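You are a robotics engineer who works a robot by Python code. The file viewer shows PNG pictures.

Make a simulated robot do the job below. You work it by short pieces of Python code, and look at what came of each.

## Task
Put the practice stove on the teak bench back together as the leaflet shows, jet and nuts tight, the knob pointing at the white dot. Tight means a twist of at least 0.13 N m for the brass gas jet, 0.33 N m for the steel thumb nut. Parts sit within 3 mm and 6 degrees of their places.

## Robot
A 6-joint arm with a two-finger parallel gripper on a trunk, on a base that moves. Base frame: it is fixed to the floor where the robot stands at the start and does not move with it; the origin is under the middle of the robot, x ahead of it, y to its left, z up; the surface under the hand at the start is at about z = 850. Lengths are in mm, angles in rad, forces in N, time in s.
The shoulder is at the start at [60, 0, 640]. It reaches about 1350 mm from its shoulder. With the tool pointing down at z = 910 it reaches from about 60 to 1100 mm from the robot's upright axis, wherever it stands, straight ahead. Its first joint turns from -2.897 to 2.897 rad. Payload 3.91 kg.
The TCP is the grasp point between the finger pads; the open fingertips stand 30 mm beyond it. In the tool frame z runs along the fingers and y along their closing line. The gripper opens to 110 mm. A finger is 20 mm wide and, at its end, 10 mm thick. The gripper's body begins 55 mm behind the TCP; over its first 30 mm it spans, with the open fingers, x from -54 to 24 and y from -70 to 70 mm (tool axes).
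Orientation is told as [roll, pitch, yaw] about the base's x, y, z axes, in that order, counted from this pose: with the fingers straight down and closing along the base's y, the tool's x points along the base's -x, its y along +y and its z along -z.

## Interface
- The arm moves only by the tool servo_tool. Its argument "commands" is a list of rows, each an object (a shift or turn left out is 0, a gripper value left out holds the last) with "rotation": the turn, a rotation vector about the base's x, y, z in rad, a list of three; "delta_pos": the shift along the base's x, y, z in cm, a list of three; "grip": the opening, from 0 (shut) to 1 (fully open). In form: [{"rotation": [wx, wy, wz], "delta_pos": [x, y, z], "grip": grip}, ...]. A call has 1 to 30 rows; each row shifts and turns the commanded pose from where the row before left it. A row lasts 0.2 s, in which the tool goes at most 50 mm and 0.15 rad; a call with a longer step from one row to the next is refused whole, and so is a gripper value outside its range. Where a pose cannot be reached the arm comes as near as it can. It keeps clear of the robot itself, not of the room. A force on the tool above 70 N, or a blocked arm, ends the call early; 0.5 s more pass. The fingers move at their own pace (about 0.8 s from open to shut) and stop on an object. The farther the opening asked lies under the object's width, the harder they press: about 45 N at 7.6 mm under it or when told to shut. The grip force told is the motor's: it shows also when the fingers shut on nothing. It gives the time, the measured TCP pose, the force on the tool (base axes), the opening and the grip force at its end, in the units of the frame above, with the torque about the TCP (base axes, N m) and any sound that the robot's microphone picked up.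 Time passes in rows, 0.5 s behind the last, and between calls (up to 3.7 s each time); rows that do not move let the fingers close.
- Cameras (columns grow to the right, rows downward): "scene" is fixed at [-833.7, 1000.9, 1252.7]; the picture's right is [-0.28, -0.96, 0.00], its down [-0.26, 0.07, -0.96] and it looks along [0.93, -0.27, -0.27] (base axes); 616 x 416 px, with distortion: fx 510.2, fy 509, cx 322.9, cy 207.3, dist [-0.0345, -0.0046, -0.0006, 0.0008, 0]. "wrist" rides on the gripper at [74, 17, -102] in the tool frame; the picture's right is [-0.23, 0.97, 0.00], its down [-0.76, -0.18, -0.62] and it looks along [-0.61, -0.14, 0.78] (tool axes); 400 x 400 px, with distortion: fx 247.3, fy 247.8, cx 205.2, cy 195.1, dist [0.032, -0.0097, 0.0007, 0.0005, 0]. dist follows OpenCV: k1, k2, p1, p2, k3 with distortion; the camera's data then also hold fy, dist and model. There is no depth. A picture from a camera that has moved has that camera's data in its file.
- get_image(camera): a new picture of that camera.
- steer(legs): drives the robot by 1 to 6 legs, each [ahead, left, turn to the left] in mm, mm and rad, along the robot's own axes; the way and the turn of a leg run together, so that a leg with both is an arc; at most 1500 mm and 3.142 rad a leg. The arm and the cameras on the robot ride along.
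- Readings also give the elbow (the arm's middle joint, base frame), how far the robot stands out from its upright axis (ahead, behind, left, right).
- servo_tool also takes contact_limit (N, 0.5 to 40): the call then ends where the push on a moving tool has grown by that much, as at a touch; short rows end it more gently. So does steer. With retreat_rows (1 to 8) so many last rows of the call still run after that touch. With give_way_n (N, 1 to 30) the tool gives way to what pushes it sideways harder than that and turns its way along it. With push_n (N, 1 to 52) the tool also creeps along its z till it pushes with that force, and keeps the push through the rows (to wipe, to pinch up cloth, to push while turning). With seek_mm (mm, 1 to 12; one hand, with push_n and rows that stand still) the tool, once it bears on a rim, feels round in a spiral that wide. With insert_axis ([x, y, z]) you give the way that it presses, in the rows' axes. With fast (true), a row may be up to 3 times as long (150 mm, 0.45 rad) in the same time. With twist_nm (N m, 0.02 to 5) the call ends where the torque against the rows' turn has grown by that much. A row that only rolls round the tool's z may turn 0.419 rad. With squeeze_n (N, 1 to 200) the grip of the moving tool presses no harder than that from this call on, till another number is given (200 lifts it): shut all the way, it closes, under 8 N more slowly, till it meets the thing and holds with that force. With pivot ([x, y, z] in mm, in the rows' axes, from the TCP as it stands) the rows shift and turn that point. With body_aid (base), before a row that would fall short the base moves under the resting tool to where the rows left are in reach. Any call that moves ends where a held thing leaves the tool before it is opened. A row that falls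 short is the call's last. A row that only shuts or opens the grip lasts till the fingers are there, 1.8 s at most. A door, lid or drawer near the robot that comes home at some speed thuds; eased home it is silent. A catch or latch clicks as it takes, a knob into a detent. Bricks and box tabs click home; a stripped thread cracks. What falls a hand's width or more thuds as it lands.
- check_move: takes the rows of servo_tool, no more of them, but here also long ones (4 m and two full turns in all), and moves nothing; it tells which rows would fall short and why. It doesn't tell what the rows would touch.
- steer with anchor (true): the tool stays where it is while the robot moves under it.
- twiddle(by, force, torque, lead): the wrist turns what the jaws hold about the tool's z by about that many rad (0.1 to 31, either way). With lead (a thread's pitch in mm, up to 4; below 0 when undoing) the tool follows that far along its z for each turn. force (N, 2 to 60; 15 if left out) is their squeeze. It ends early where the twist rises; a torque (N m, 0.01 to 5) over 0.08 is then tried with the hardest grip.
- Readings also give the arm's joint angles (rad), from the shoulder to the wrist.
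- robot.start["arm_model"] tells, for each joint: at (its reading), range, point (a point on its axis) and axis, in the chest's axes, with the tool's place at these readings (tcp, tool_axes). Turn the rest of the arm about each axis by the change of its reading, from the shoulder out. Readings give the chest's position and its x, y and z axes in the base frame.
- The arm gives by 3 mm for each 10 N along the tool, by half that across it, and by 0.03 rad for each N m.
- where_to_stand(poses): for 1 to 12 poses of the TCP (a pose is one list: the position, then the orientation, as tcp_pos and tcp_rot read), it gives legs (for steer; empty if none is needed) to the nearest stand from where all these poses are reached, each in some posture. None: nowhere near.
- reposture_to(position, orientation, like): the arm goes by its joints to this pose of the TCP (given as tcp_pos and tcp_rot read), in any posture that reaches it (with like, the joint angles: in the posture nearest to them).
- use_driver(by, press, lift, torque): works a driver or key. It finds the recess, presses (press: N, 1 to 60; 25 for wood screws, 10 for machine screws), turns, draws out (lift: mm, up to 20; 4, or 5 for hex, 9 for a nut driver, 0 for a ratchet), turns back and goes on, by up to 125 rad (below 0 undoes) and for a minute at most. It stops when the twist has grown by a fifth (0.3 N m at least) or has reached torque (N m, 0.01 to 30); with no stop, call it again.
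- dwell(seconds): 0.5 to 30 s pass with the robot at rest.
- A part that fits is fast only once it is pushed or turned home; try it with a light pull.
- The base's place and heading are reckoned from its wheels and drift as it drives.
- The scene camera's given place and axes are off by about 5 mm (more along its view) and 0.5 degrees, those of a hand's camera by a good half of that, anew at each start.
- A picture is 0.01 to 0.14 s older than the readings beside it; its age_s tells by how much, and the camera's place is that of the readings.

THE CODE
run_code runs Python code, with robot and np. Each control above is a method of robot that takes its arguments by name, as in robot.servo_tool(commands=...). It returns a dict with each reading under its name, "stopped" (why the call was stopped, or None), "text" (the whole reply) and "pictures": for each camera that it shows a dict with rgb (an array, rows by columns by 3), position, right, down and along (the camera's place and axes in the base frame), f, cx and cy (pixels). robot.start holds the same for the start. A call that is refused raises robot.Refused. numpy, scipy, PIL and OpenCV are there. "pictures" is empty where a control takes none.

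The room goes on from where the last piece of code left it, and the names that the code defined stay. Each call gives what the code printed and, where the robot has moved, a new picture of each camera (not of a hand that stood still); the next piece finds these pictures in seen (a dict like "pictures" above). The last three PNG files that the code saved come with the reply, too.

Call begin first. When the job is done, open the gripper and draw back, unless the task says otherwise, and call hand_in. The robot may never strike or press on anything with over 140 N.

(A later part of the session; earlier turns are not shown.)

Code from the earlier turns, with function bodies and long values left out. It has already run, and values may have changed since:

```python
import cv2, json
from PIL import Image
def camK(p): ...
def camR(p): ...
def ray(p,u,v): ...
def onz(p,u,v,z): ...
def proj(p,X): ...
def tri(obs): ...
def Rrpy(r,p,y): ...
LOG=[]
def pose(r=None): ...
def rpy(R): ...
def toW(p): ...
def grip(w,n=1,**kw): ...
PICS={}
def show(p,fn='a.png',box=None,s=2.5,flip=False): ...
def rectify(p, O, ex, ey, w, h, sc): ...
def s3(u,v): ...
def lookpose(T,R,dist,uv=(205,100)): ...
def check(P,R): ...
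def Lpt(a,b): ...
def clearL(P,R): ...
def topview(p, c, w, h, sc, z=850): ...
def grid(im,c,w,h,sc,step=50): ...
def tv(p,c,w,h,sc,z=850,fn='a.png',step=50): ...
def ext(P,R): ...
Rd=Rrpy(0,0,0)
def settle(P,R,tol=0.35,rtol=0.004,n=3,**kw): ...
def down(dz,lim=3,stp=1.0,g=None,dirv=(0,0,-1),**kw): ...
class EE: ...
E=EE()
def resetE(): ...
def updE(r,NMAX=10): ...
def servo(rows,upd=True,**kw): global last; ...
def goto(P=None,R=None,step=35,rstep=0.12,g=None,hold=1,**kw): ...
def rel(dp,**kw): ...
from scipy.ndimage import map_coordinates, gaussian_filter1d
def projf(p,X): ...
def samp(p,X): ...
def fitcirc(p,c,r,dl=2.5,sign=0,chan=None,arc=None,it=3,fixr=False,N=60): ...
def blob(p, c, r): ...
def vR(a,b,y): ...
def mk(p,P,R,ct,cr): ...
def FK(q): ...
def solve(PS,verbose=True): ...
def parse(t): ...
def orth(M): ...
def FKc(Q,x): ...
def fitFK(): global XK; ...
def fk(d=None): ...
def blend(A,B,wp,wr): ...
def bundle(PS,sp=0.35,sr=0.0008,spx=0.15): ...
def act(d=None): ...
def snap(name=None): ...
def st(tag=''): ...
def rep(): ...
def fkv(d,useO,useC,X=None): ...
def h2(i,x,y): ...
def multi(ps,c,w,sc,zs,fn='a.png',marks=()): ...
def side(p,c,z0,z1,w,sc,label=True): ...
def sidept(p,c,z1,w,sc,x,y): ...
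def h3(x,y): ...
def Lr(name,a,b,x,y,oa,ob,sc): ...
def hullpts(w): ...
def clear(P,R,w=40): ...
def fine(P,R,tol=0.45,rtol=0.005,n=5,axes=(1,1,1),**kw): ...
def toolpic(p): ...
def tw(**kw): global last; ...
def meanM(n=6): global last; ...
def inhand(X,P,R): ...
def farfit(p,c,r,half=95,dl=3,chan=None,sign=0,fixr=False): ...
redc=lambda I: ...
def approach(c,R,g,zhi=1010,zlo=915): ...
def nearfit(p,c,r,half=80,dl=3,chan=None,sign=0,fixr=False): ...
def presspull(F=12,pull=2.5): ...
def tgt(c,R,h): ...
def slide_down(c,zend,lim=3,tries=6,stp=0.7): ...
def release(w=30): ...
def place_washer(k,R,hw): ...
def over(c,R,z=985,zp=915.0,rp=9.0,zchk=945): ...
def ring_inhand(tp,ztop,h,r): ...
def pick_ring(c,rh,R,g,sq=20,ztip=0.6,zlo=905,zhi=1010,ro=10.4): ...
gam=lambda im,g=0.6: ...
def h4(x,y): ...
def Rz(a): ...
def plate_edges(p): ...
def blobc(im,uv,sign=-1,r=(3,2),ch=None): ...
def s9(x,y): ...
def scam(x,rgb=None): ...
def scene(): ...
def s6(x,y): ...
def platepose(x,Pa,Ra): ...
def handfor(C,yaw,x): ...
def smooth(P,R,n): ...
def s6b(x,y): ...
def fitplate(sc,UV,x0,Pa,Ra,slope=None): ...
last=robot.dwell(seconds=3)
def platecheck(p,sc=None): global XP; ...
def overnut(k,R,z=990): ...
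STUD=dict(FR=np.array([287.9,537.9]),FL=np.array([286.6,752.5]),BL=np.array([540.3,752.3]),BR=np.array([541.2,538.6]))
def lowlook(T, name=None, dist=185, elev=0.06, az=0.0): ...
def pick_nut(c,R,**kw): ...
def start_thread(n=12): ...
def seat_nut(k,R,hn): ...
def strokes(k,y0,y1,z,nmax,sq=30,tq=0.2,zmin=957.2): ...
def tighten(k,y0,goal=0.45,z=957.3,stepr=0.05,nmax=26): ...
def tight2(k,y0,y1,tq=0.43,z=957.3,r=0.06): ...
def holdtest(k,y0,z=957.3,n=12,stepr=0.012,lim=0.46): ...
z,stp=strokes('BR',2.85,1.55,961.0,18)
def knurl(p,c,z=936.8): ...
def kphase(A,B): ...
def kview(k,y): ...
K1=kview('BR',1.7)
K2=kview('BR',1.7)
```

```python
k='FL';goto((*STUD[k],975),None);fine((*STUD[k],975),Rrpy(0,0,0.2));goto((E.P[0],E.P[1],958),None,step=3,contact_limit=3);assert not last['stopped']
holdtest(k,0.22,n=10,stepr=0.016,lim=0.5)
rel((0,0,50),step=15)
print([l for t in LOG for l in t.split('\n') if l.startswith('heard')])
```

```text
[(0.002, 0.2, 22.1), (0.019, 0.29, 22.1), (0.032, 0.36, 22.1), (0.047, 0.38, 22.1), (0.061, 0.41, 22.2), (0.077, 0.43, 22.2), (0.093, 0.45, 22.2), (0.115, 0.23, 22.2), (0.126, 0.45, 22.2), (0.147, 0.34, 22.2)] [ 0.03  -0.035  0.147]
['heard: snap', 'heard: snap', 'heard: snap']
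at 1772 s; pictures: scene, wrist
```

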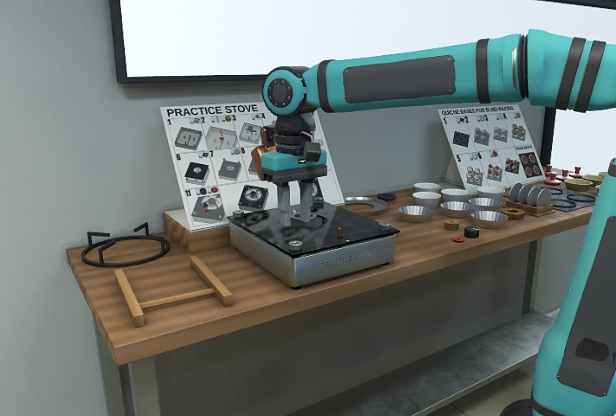

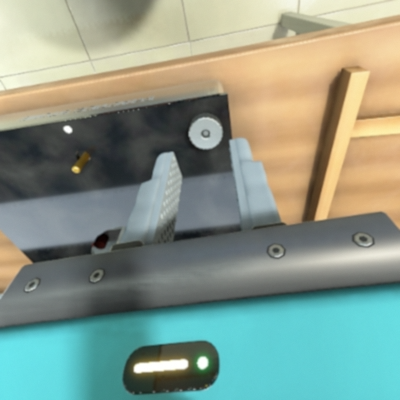

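```python
import inspect
st('now')
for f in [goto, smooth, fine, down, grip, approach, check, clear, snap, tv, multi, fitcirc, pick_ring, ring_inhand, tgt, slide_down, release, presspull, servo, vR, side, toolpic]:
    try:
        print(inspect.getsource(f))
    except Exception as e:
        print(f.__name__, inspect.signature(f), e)
```

```text
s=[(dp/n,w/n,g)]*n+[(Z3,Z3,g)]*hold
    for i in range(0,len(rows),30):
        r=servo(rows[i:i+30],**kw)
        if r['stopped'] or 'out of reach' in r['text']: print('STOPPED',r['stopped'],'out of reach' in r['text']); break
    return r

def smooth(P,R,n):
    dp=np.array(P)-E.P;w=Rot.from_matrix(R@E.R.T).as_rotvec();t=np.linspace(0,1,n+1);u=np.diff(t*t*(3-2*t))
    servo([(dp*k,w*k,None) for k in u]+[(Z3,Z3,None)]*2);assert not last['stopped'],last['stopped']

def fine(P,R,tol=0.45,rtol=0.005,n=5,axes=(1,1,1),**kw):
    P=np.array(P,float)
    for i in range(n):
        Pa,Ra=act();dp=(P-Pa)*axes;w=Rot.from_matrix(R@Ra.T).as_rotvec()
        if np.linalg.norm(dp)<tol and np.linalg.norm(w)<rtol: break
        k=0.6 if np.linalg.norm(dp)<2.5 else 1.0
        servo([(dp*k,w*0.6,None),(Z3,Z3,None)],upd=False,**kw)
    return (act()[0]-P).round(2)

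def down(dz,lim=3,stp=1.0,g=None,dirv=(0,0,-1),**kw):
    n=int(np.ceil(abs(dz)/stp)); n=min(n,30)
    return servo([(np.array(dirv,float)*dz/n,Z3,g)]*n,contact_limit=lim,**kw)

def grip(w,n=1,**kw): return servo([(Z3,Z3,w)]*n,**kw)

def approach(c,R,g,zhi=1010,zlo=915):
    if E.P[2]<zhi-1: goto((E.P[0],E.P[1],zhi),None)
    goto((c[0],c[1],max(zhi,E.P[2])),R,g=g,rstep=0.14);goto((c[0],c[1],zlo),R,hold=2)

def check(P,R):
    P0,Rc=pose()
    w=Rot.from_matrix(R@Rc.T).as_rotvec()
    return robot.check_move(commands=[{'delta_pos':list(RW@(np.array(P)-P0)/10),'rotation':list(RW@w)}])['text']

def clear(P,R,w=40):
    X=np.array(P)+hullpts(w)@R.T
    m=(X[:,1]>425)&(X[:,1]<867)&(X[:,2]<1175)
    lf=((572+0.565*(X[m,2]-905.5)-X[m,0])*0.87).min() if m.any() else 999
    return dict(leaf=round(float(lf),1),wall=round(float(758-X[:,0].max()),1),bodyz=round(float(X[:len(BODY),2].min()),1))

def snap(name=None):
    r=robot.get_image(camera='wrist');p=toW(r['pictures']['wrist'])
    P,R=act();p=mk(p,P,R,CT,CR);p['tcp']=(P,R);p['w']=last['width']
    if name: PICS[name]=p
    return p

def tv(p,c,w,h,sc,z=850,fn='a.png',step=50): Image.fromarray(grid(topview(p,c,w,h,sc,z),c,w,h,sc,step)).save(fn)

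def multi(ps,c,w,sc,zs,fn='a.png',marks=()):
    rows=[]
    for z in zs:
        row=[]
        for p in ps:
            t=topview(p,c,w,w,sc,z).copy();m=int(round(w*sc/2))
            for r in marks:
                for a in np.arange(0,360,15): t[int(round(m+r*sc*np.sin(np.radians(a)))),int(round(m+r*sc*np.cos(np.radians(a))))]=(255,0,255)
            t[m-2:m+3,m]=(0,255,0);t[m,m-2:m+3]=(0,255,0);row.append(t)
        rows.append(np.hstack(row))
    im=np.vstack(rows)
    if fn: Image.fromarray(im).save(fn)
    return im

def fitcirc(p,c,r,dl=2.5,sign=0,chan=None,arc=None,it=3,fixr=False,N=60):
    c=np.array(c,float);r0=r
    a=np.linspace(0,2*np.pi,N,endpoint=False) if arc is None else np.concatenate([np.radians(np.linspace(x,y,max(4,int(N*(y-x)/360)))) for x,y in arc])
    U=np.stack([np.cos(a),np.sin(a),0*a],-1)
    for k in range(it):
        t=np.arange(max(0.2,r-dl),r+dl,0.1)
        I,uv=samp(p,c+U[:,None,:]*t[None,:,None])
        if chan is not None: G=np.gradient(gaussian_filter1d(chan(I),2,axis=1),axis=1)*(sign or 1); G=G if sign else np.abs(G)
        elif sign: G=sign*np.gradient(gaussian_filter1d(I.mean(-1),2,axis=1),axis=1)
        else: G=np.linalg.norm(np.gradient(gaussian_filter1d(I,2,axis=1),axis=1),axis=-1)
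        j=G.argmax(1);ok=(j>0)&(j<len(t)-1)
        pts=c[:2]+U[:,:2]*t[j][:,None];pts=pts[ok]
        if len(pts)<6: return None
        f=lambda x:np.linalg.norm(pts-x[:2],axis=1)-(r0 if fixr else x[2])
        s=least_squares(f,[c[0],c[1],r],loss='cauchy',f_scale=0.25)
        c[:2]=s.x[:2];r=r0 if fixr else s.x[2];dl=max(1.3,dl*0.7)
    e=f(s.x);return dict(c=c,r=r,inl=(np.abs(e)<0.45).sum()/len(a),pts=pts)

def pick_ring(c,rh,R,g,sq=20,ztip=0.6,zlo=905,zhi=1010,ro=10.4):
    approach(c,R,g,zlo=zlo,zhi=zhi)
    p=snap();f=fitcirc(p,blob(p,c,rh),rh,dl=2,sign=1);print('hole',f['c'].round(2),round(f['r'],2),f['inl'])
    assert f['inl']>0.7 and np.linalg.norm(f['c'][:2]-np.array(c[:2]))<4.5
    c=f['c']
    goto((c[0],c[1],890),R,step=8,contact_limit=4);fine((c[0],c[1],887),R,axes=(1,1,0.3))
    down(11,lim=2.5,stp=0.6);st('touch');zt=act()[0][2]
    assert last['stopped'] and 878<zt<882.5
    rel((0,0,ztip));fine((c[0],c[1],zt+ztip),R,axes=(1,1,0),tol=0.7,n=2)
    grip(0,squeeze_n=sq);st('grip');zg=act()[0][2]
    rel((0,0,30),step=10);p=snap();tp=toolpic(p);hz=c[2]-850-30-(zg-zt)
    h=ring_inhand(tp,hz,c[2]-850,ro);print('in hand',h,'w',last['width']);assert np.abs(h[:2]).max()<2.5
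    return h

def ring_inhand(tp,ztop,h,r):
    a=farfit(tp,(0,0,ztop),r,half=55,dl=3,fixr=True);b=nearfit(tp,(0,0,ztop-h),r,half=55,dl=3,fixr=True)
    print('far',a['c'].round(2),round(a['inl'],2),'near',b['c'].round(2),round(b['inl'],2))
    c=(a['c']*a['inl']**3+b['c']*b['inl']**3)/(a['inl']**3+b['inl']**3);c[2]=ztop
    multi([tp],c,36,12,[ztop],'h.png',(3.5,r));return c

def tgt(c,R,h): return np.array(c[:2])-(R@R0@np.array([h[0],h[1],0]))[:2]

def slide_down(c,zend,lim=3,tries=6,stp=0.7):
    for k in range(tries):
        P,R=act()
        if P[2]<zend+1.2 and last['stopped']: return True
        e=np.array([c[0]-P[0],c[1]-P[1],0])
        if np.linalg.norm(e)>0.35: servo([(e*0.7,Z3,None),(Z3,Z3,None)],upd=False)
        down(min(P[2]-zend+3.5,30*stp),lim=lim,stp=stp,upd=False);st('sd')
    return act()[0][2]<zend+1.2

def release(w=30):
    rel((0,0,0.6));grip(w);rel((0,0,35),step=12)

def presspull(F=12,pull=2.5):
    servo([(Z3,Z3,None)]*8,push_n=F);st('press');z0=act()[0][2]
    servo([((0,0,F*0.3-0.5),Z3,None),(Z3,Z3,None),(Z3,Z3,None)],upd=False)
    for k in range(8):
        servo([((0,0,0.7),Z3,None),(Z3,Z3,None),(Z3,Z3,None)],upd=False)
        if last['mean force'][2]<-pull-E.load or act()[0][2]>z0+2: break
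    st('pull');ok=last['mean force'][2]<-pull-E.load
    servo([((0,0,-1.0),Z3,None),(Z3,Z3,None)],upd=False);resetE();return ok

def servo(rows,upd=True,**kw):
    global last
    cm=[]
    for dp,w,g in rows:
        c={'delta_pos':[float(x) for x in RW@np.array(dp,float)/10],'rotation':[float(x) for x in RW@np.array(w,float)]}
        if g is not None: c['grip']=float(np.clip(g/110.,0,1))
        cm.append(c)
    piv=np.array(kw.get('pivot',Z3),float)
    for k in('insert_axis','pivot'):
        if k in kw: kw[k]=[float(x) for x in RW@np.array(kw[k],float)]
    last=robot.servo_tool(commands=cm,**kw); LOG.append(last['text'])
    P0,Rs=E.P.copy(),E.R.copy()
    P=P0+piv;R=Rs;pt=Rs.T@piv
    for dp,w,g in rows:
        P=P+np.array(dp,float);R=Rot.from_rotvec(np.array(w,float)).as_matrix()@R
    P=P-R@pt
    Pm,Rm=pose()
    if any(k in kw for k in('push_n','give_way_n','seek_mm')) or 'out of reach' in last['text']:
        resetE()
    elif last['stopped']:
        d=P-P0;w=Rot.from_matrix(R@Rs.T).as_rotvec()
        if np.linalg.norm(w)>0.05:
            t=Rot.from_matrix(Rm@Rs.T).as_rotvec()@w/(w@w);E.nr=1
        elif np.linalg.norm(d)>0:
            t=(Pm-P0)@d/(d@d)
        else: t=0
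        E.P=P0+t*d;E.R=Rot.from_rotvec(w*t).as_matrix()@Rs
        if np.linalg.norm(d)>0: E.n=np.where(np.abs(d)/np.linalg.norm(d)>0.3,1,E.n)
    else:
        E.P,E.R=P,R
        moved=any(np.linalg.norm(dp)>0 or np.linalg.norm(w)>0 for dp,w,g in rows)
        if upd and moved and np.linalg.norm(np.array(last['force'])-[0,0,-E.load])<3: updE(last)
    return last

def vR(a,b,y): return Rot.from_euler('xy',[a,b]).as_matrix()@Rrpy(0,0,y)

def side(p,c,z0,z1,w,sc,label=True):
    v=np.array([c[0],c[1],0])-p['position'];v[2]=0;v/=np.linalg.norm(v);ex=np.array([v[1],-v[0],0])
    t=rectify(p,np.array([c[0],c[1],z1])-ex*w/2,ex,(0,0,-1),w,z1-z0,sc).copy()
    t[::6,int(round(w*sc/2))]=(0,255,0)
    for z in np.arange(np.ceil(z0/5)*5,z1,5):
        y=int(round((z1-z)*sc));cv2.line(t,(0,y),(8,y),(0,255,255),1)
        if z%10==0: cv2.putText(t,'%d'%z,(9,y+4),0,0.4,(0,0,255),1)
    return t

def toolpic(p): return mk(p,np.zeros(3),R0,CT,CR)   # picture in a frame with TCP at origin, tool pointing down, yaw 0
at 1772 s; pictures: none, as the robot has not moved
```

```python
st('now')
print(list(PICS.keys()))
ps=scene();show(ps,'a.png',None,2) if False else Image.fromarray(cv2.resize(ps['rgb'],None,fx=2,fy=2,interpolation=cv2.INTER_CUBIC)).save('a.png')
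```

```text
now E [ 287.   751.8 1007.6] | act [ 286.38  750.8  1007.93] [ 0.002 -0.001  0.064] F [ 0.7  0.1 -0.7] M [ 0.   -0.02  0.01] w 33.2 gf 0.1 j7 0.457 []
['L0', 'L10', 'L11', 'L12', 'L20', 'L21', 'L22', 'L30', 'L31', 'L32', 'V0', 'V1', 'V2', 'V3', 'V4', 'V5', 'V6', 'V7', 'U0', 'V8', 'Sg', 'N1', 'N2', 'N3', 'N4', 'R0', 'C1', 'C2', 'C3', 'C4', 'C5', 'C6', 'C7', 'C8', 'C9', 'K0', 'I1', 'I2', 'J1', 'J2', 'J3', 'J4', 'J5', 'J6', 'J7', 'J8', 'J9', 'J10', 'J11', 'J12', 'J13', 'J14', 'J15', 'J16', 'J17', 'J18', 'I3', 'I4', 'I5', 'I6', 'I7', 'I8', 'I9', 'B1', 'B2', 'B3', 'B4', 'B5', 'B6', 'B7', 'B8', 'B9', 'RC1', 'RC2', 'RC3', 'RC4', 'RC5', 'RC6', 'RC7', 'RC8', 'RC9', 'over', 'D1', 'P0', 'P1', 'P2', 'P3', 'P5', 'P6', 'P7', 'P8', 'P9', 'P10', 'N5']
at 1772 s; pictures: a.png
```

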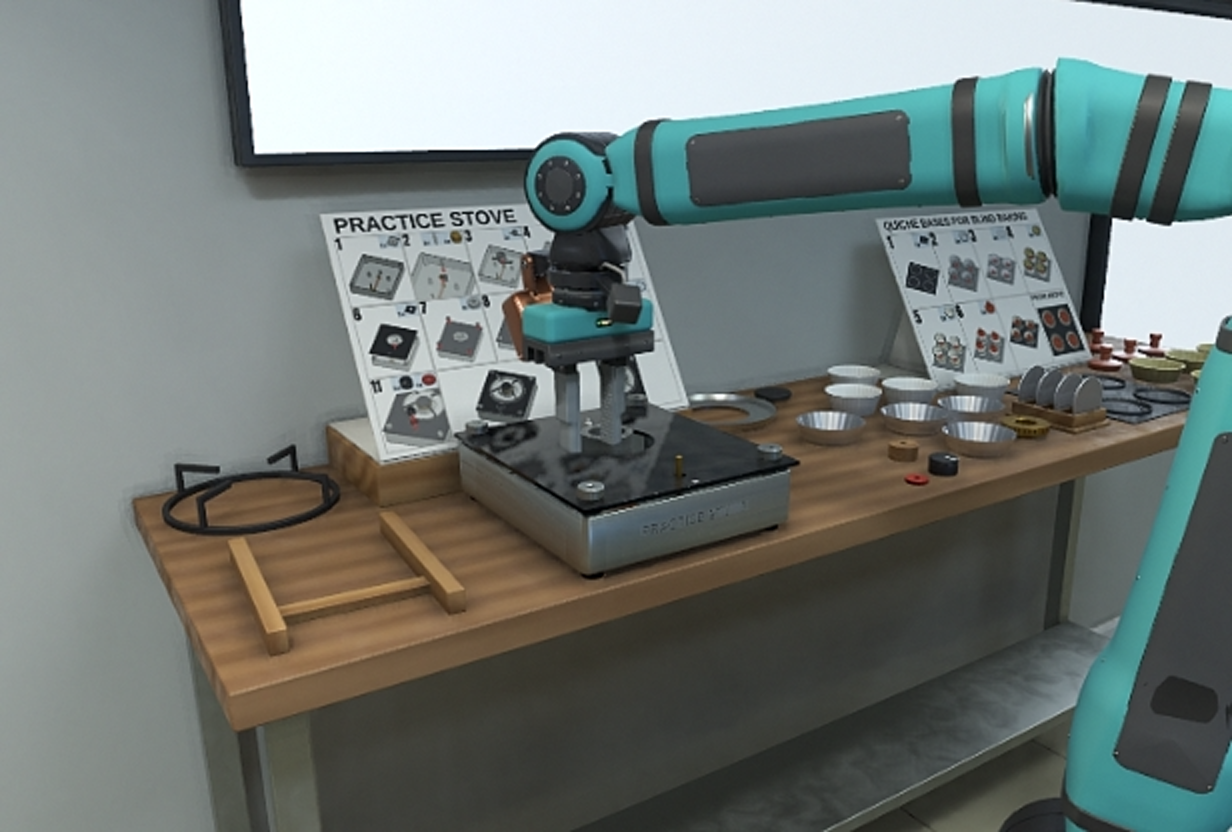

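```python
ks=['L0','L10','L11','L12','L20','L21','L22','L30','L31','L32']
ims=[PICS[k]['rgb'] for k in ks]
print([i.shape for i in ims])
ims=[cv2.resize(i,(400,400)) for i in ims]
Image.fromarray(np.vstack([np.hstack(ims[:5]),np.hstack(ims[5:])])).save('a.png')
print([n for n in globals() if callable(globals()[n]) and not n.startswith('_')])
```

```text
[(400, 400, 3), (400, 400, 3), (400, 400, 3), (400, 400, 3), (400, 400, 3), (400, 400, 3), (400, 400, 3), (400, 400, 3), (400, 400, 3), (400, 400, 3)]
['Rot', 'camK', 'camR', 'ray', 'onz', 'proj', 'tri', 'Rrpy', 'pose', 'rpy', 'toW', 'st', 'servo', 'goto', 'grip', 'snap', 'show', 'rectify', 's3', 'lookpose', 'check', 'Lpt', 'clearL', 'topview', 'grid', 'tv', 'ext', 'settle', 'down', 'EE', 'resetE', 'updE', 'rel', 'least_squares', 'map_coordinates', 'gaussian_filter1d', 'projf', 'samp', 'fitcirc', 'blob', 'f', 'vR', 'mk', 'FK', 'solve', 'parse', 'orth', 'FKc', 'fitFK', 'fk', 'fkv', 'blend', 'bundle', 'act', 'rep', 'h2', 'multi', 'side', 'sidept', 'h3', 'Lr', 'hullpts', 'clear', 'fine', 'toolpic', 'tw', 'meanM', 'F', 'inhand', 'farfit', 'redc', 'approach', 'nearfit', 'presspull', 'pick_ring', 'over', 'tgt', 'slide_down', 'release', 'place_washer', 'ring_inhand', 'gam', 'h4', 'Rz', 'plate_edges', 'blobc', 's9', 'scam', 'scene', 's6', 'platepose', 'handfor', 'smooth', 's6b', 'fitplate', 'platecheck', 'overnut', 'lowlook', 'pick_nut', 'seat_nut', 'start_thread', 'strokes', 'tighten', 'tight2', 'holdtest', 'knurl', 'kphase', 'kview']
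at 1772 s; pictures: a.png
```

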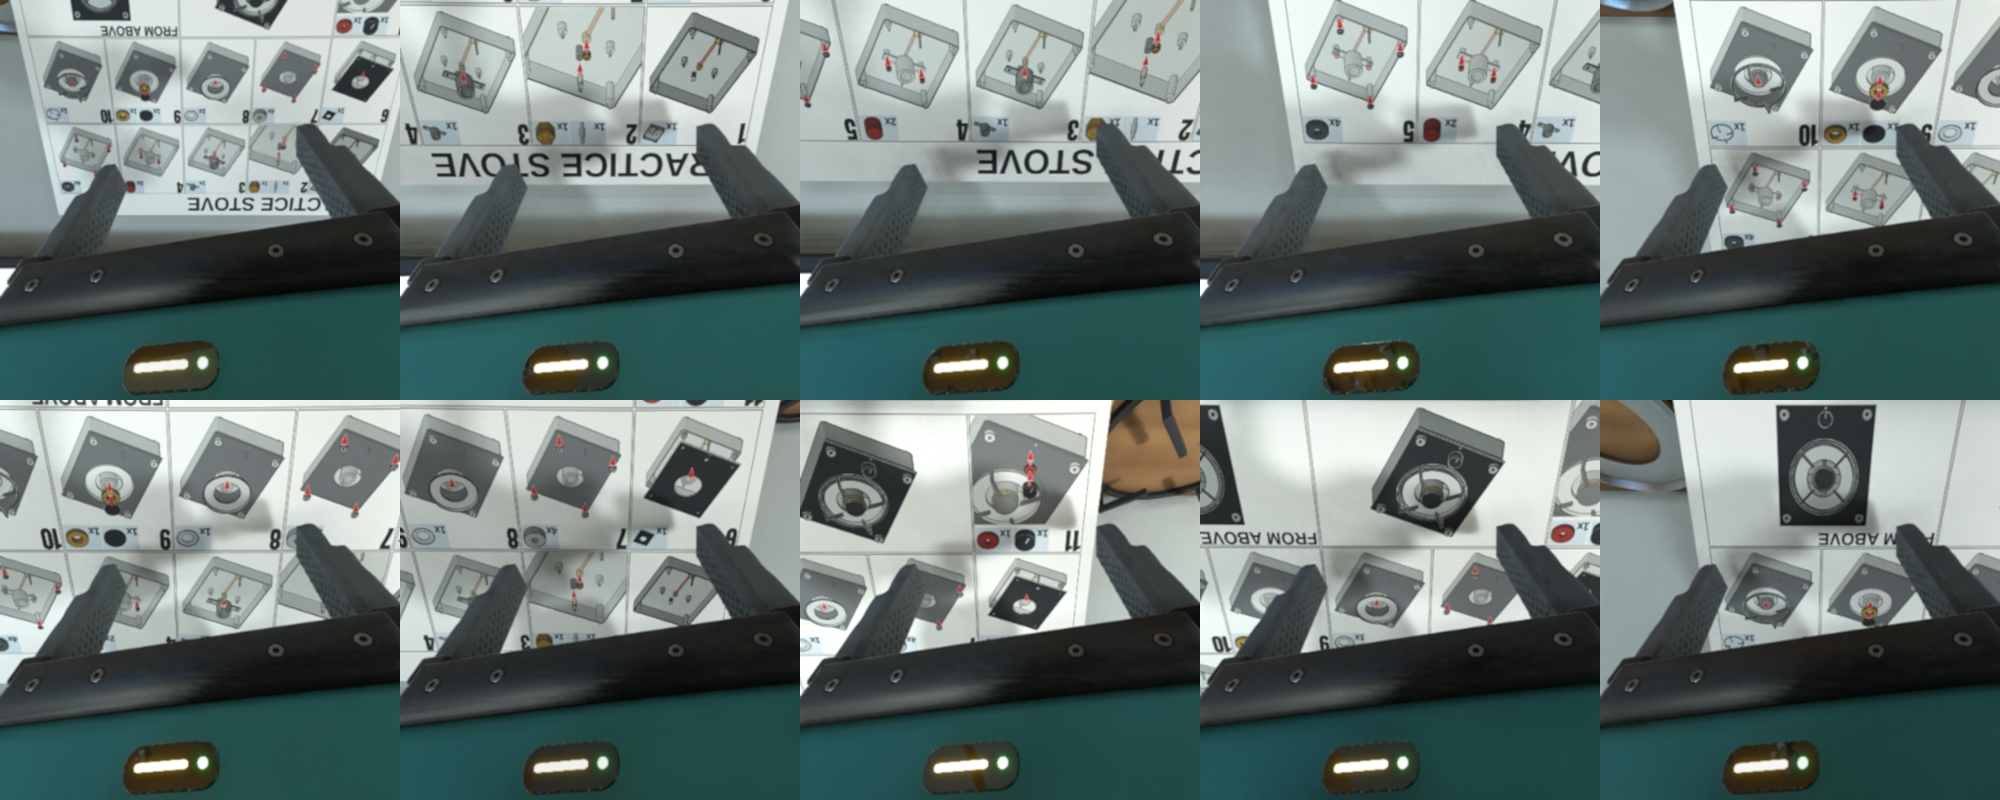

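```python
def crop(k,box,s=5):
    im=PICS[k]['rgb'][box[1]:box[3],box[0]:box[2]][::-1,::-1]
    return np.array(Image.fromarray(np.ascontiguousarray(im)).resize((int(im.shape[1]*s),int(im.shape[0]*s)),Image.LANCZOS))
Image.fromarray(crop('L21',(0,0,300,155),6)).save('a.png')
Image.fromarray(np.hstack([crop('L20',(90,0,340,150),5),crop('L32',(160,0,290,150),5)])).save('b.png')
Image.fromarray(np.hstack([crop('L30',(150,0,310,155),6),crop('L31',(150,0,330,155),6)])).save('c.png')
```

```text
at 1772 s; pictures: a.png, b.png
```

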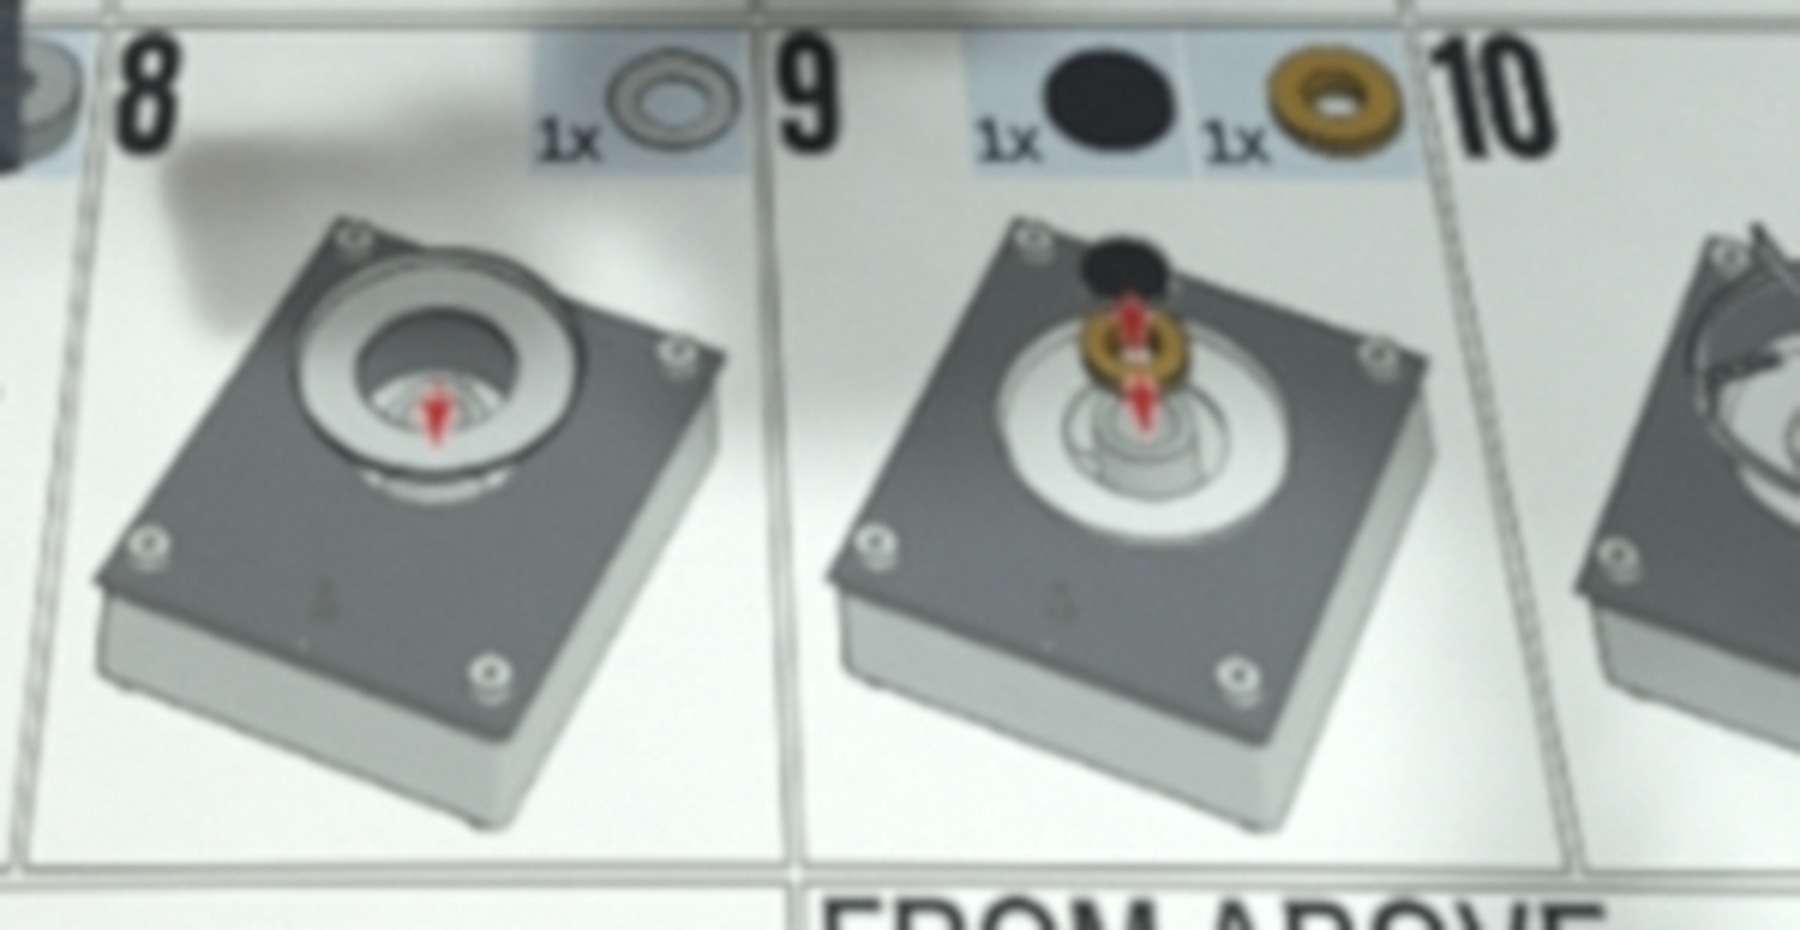

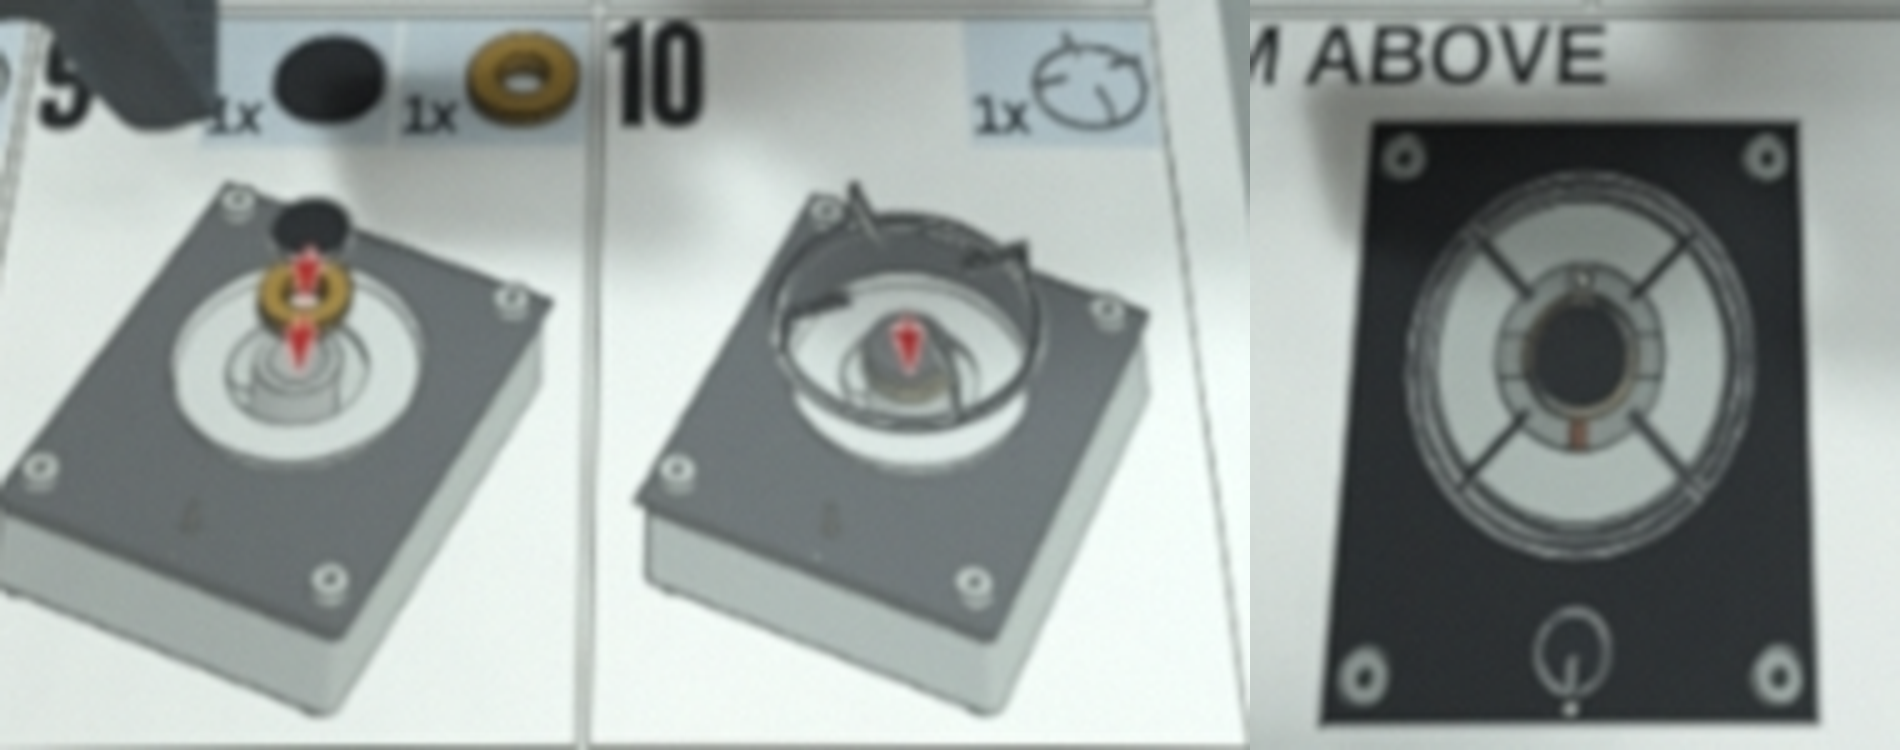

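```python
for P in [(330,520,1030),(450,322,1030),(580,322,1010)]:
    print(clear(P,Rd,110))
goto((300,720,1030),Rd,g=110)
goto((400,340,1030),Rd)
print(check((580,322,1000),Rd))
goto((580,322,1000),Rd,hold=3);st()
p=snap('T1');show(p,'a.png',None,2.5,True)
tv(p,(664,322),240,240,4,z=855,fn='b.png',step=20)
```

```text
{'leaf': 219.8, 'wall': 321.0, 'bodyz': 1066.0}
{'leaf': 999.0, 'wall': 201.0, 'bodyz': 1066.0}
{'leaf': 999.0, 'wall': 71.0, 'bodyz': 1046.0}
every row is in reach
 E [579.6 322.2 999.7] | act [577.38 322.06 999.13] [-0.001 -0.003  0.002] F [ 0.1 -0.9 -0.3] M [ 0.    0.   -0.01] w 109.7 gf 0.1 j7 -0.298 ['mean force: [1.15, 0.02, -0.15]']
at 1779 s; pictures: scene, wrist, a.png, b.png
```

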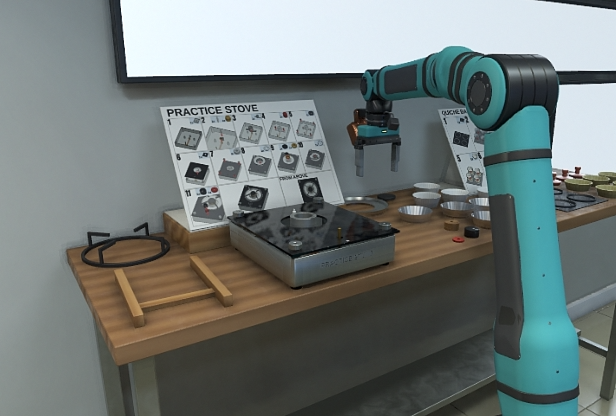

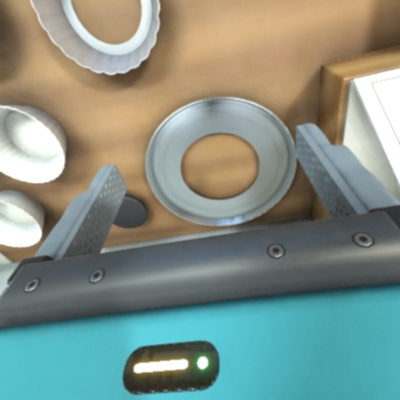

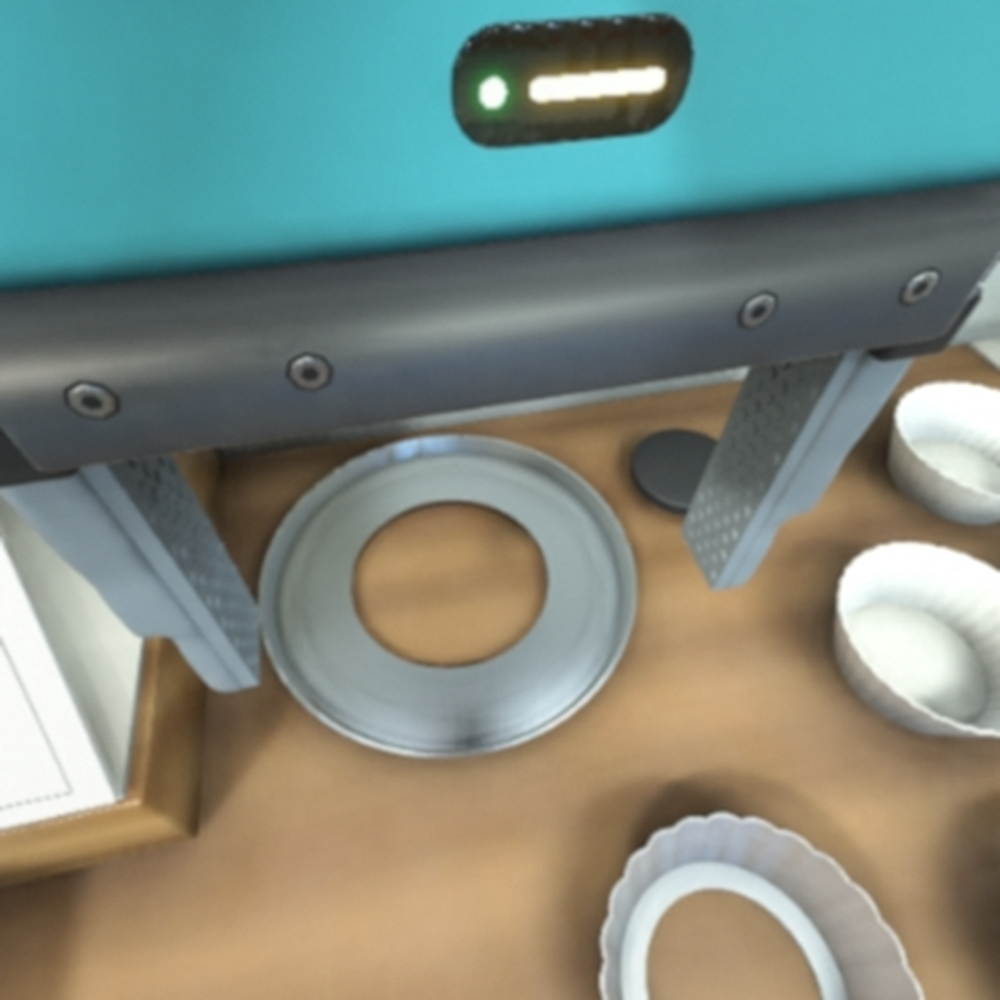

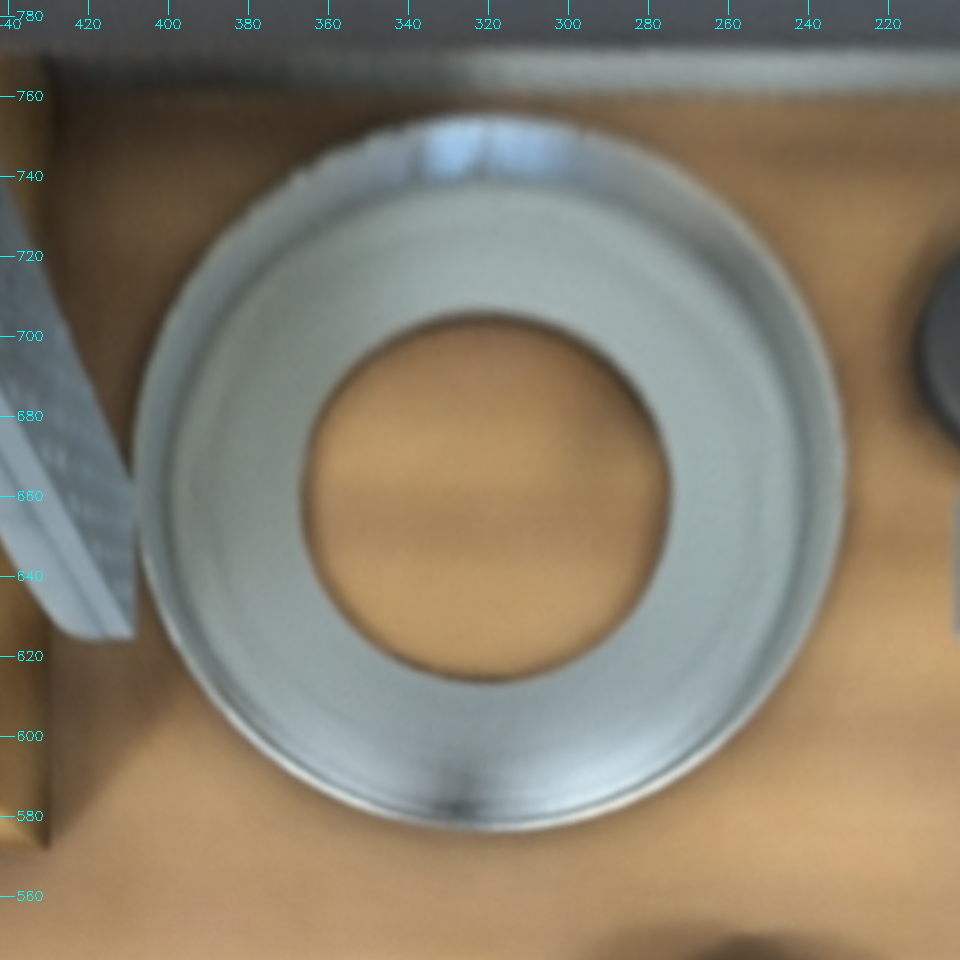

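```python
P=(630,322,950);print(clear(P,Rd,110),check(P,Rd))
goto(P,Rd,hold=3);p2=snap('T2')
P=(650,300,960);R=Rrpy(0,0,1.3);print(clear(P,R,110),ext(P,R),check(P,R))
goto((630,300,980),Rd);goto((630,300,980),R);goto(P,R,hold=3);p3=snap('T3');st()
Image.fromarray(np.hstack([cv2.resize(q['rgb'][::-1,::-1],None,fx=2.3,fy=2.3,interpolation=cv2.INTER_CUBIC) for q in(p2,p3)])).save('a.png')
multi([PICS['T1'],p2,p3],(660,320),200,3,[853,863],'b.png',(46,85))
```

```text
{'leaf': 999.0, 'wall': 21.0, 'bodyz': 986.0} every row is in reach
{'leaf': 999.0, 'wall': 26.1, 'bodyz': 996.0} (array([576., 204., 996.]), array([ 732.,  414., 1100.])) every row is in reach
 E [650.2 300.  960.1] | act [649.96 300.19 961.85] [-0.001 -0.003  1.298] F [-0.2  0.1 -0.4] M [-0.   -0.01  0.  ] w 109.7 gf 0.1 j7 -1.595 ['mean force: [0.03, 0.25, 0.12]']
at 1785 s; pictures: scene, wrist, a.png, b.png
```

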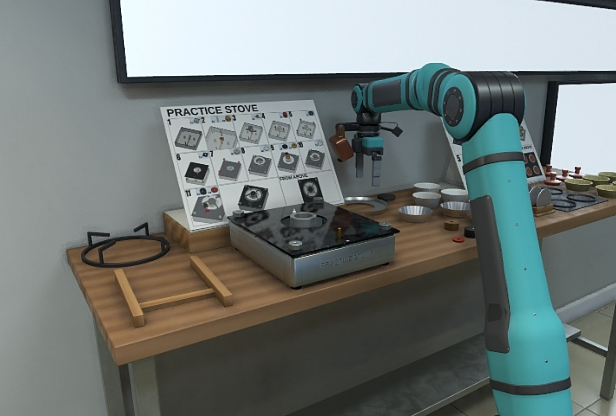

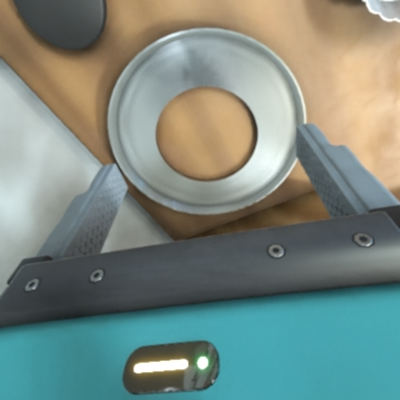

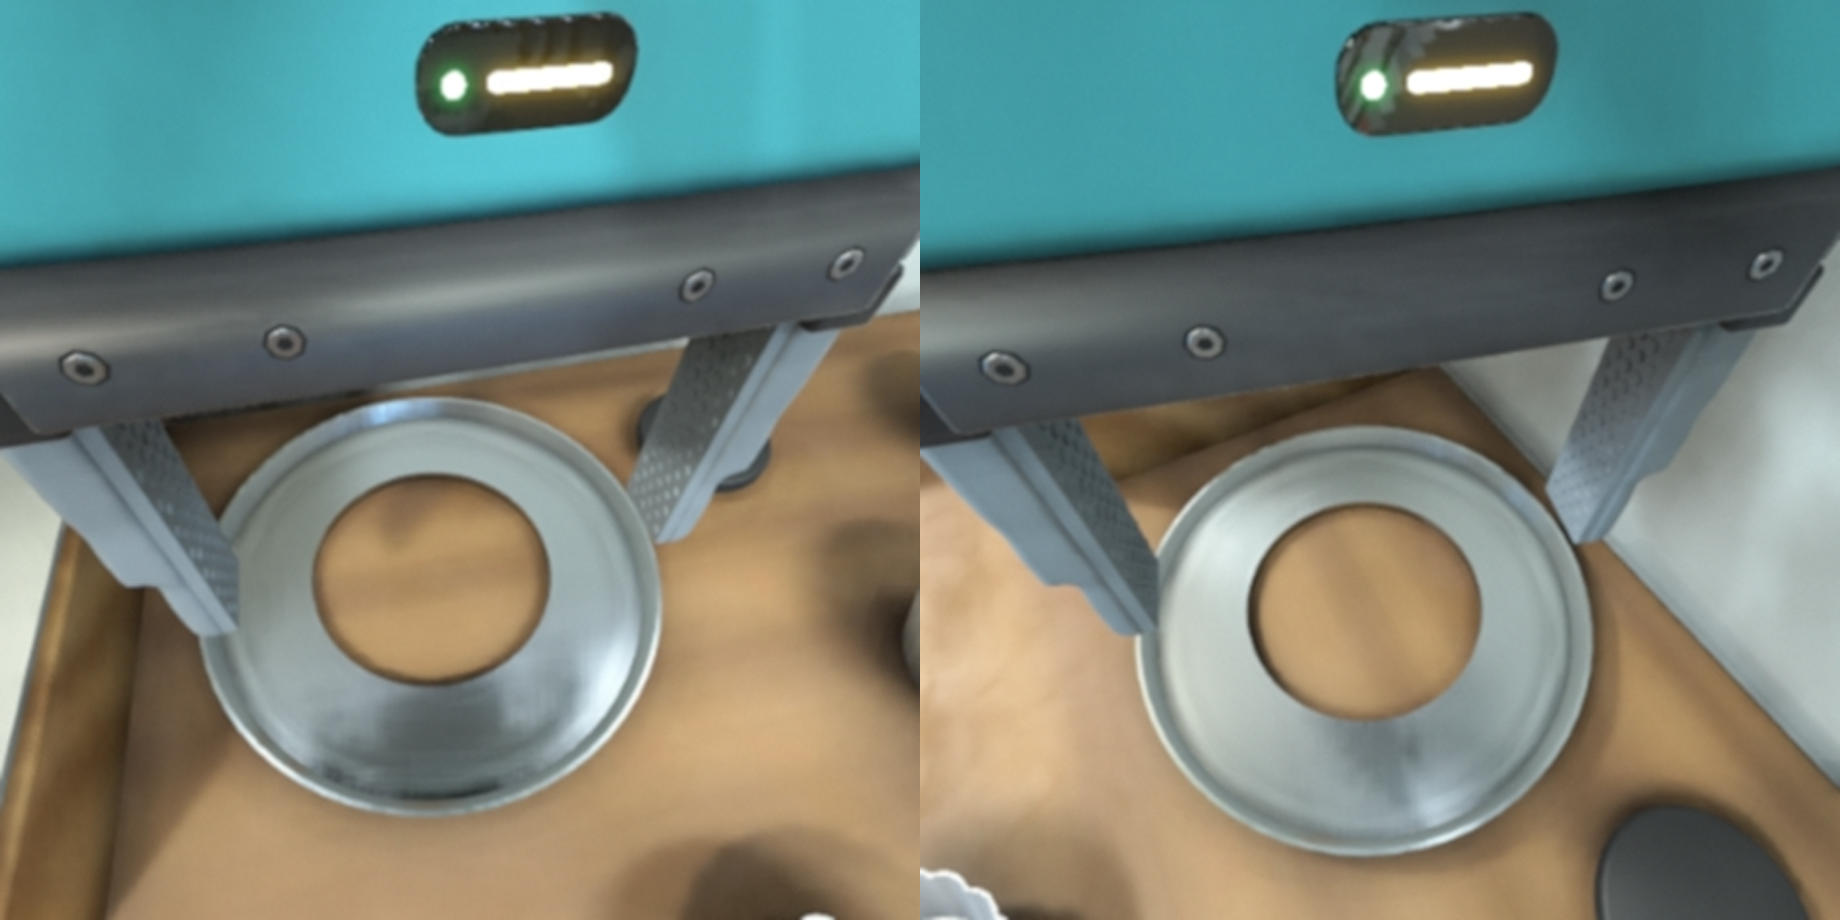

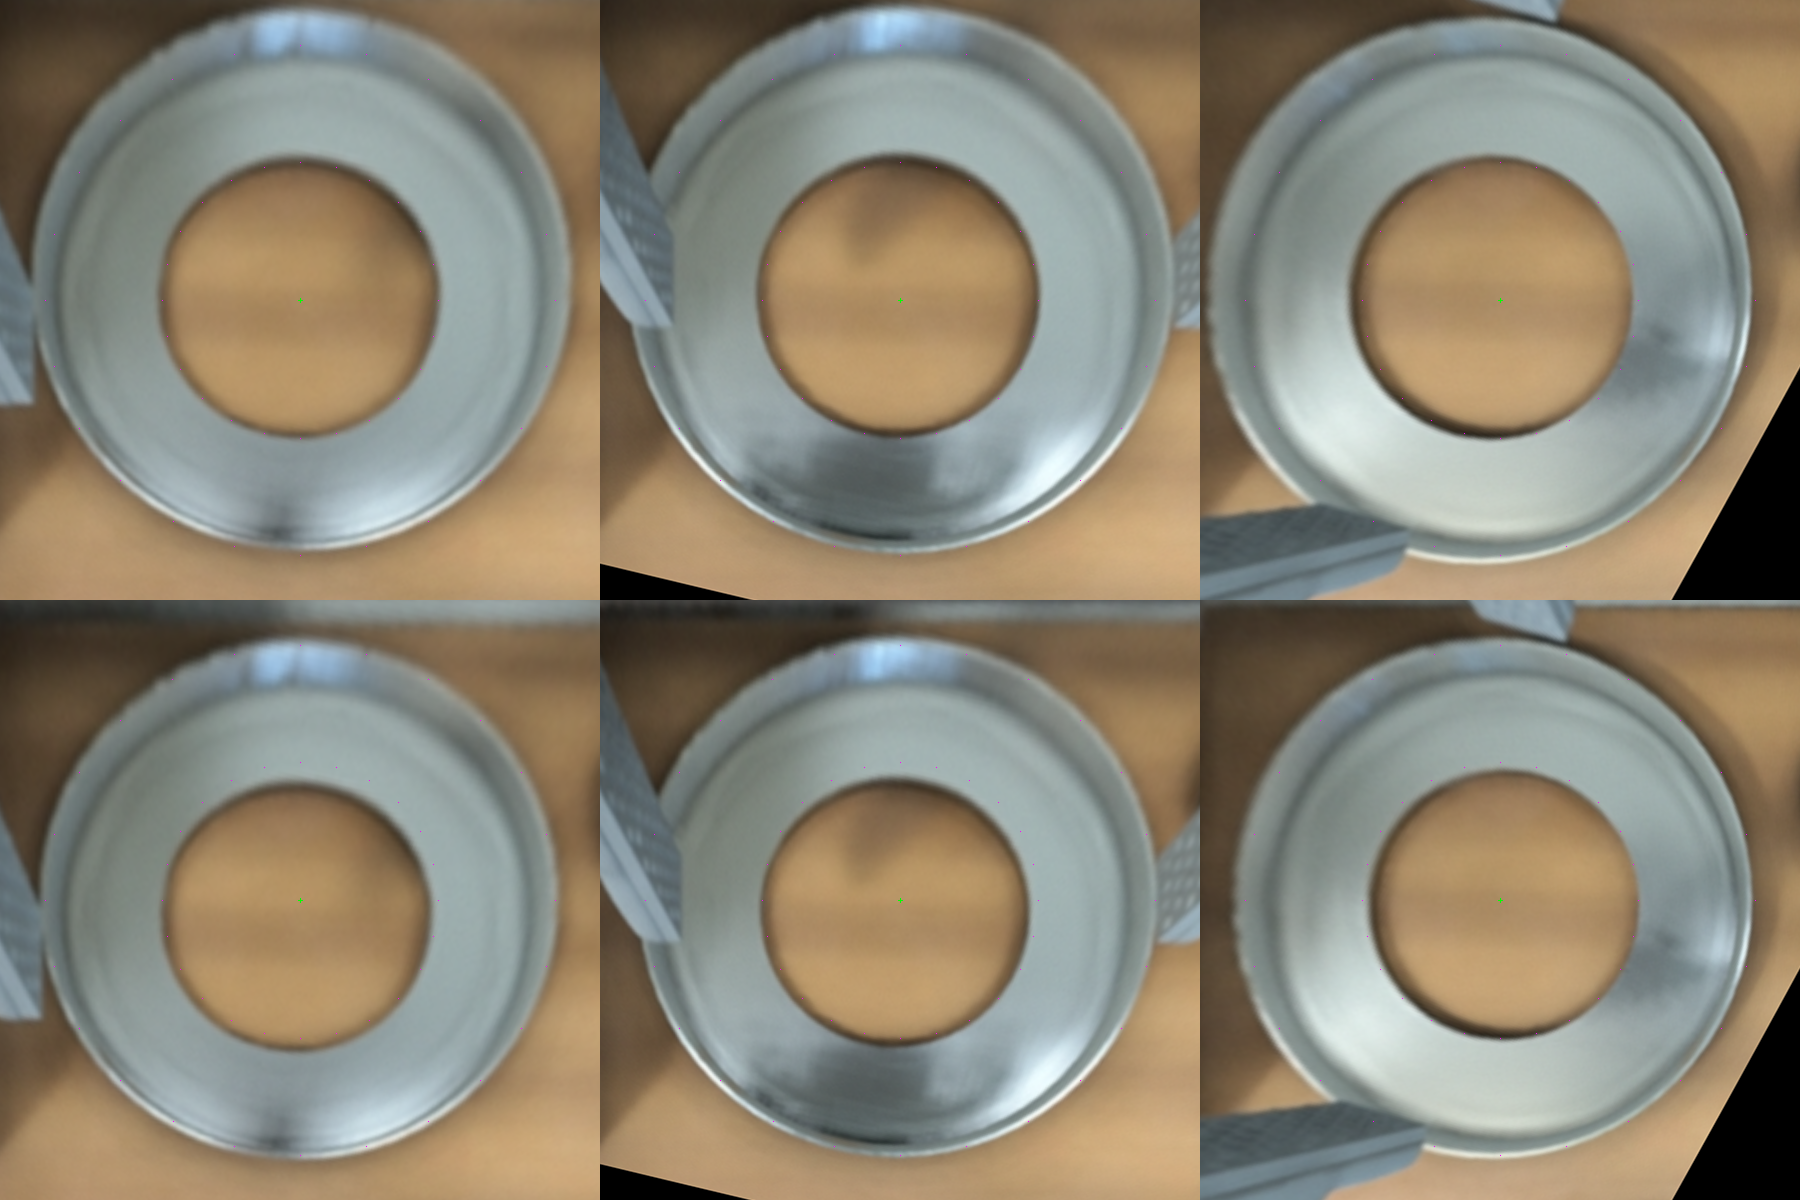

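```python
ps=[PICS[k] for k in('T1','T2','T3')]
chB=lambda I:I[...,2]*1.0
for z in (850,853,856,859):
    print('hole',z,[(f['c'][:2].round(1),round(f['r'],1),round(f['inl'],2)) for f in [fitcirc(p,(660.5,321,z),46,dl=4,chan=chB,sign=1) for p in ps]])
for z in (860,863,866,869):
    print('rim',z,[(f['c'][:2].round(1),round(f['r'],1),round(f['inl'],2)) for f in [fitcirc(p,(660.5,320.5,z),86,dl=4,chan=chB,sign=-1) for p in ps]])
s=scene();show(s,'a.png',(325,180,405,225),16)
```

```text
hole 850 [(array([662.9, 320.3]), np.float64(47.5), np.float64(1.0)), (array([663.2, 320.5]), np.float64(48.0), np.float64(1.0)), (array([661.7, 324.4]), np.float64(47.9), np.float64(1.0))]
hole 853 [(array([661. , 320.6]), np.float64(47.0), np.float64(1.0)), (array([661.5, 320.8]), np.float64(47.3), np.float64(1.0)), (array([660.9, 323.1]), np.float64(47.3), np.float64(1.0))]
hole 856 [(array([659.1, 320.8]), np.float64(46.4), np.float64(1.0)), (array([659.9, 321.2]), np.float64(46.6), np.float64(1.0)), (array([660.2, 321.8]), np.float64(46.6), np.float64(1.0))]
hole 859 [(array([657.1, 321.1]), np.float64(45.8), np.float64(1.0)), (array([658.2, 321.5]), np.float64(45.8), np.float64(1.0)), (array([659.5, 320.5]), np.float64(45.9), np.float64(1.0))]
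rim 860 [(array([662.2, 320.3]), np.float64(87.5), np.float64(0.9)), (array([662.7, 320.6]), np.float64(87.9), np.float64(0.9)), (array([661.4, 324.1]), np.float64(87.9), np.float64(0.87))]
rim 863 [(array([660.2, 320.6]), np.float64(86.4), np.float64(0.88)), (array([661. , 320.9]), np.float64(86.5), np.float64(0.88)), (array([660.6, 322.7]), np.float64(86.6), np.float64(0.88))]
rim 866 [(array([658.2, 320.8]), np.float64(85.3), np.float64(0.9)), (array([659.3, 321.2]), np.float64(85.2), np.float64(0.9)), (array([659.9, 321.4]), np.float64(85.3), np.float64(0.88))]
rim 869 [(array([656.2, 321.1]), np.float64(84.3), np.float64(0.9)), (array([657.5, 321.6]), np.float64(83.8), np.float64(0.9)), (array([659.2, 320. ]), np.float64(84.1), np.float64(0.88))]
at 1785 s; pictures: a.png
```

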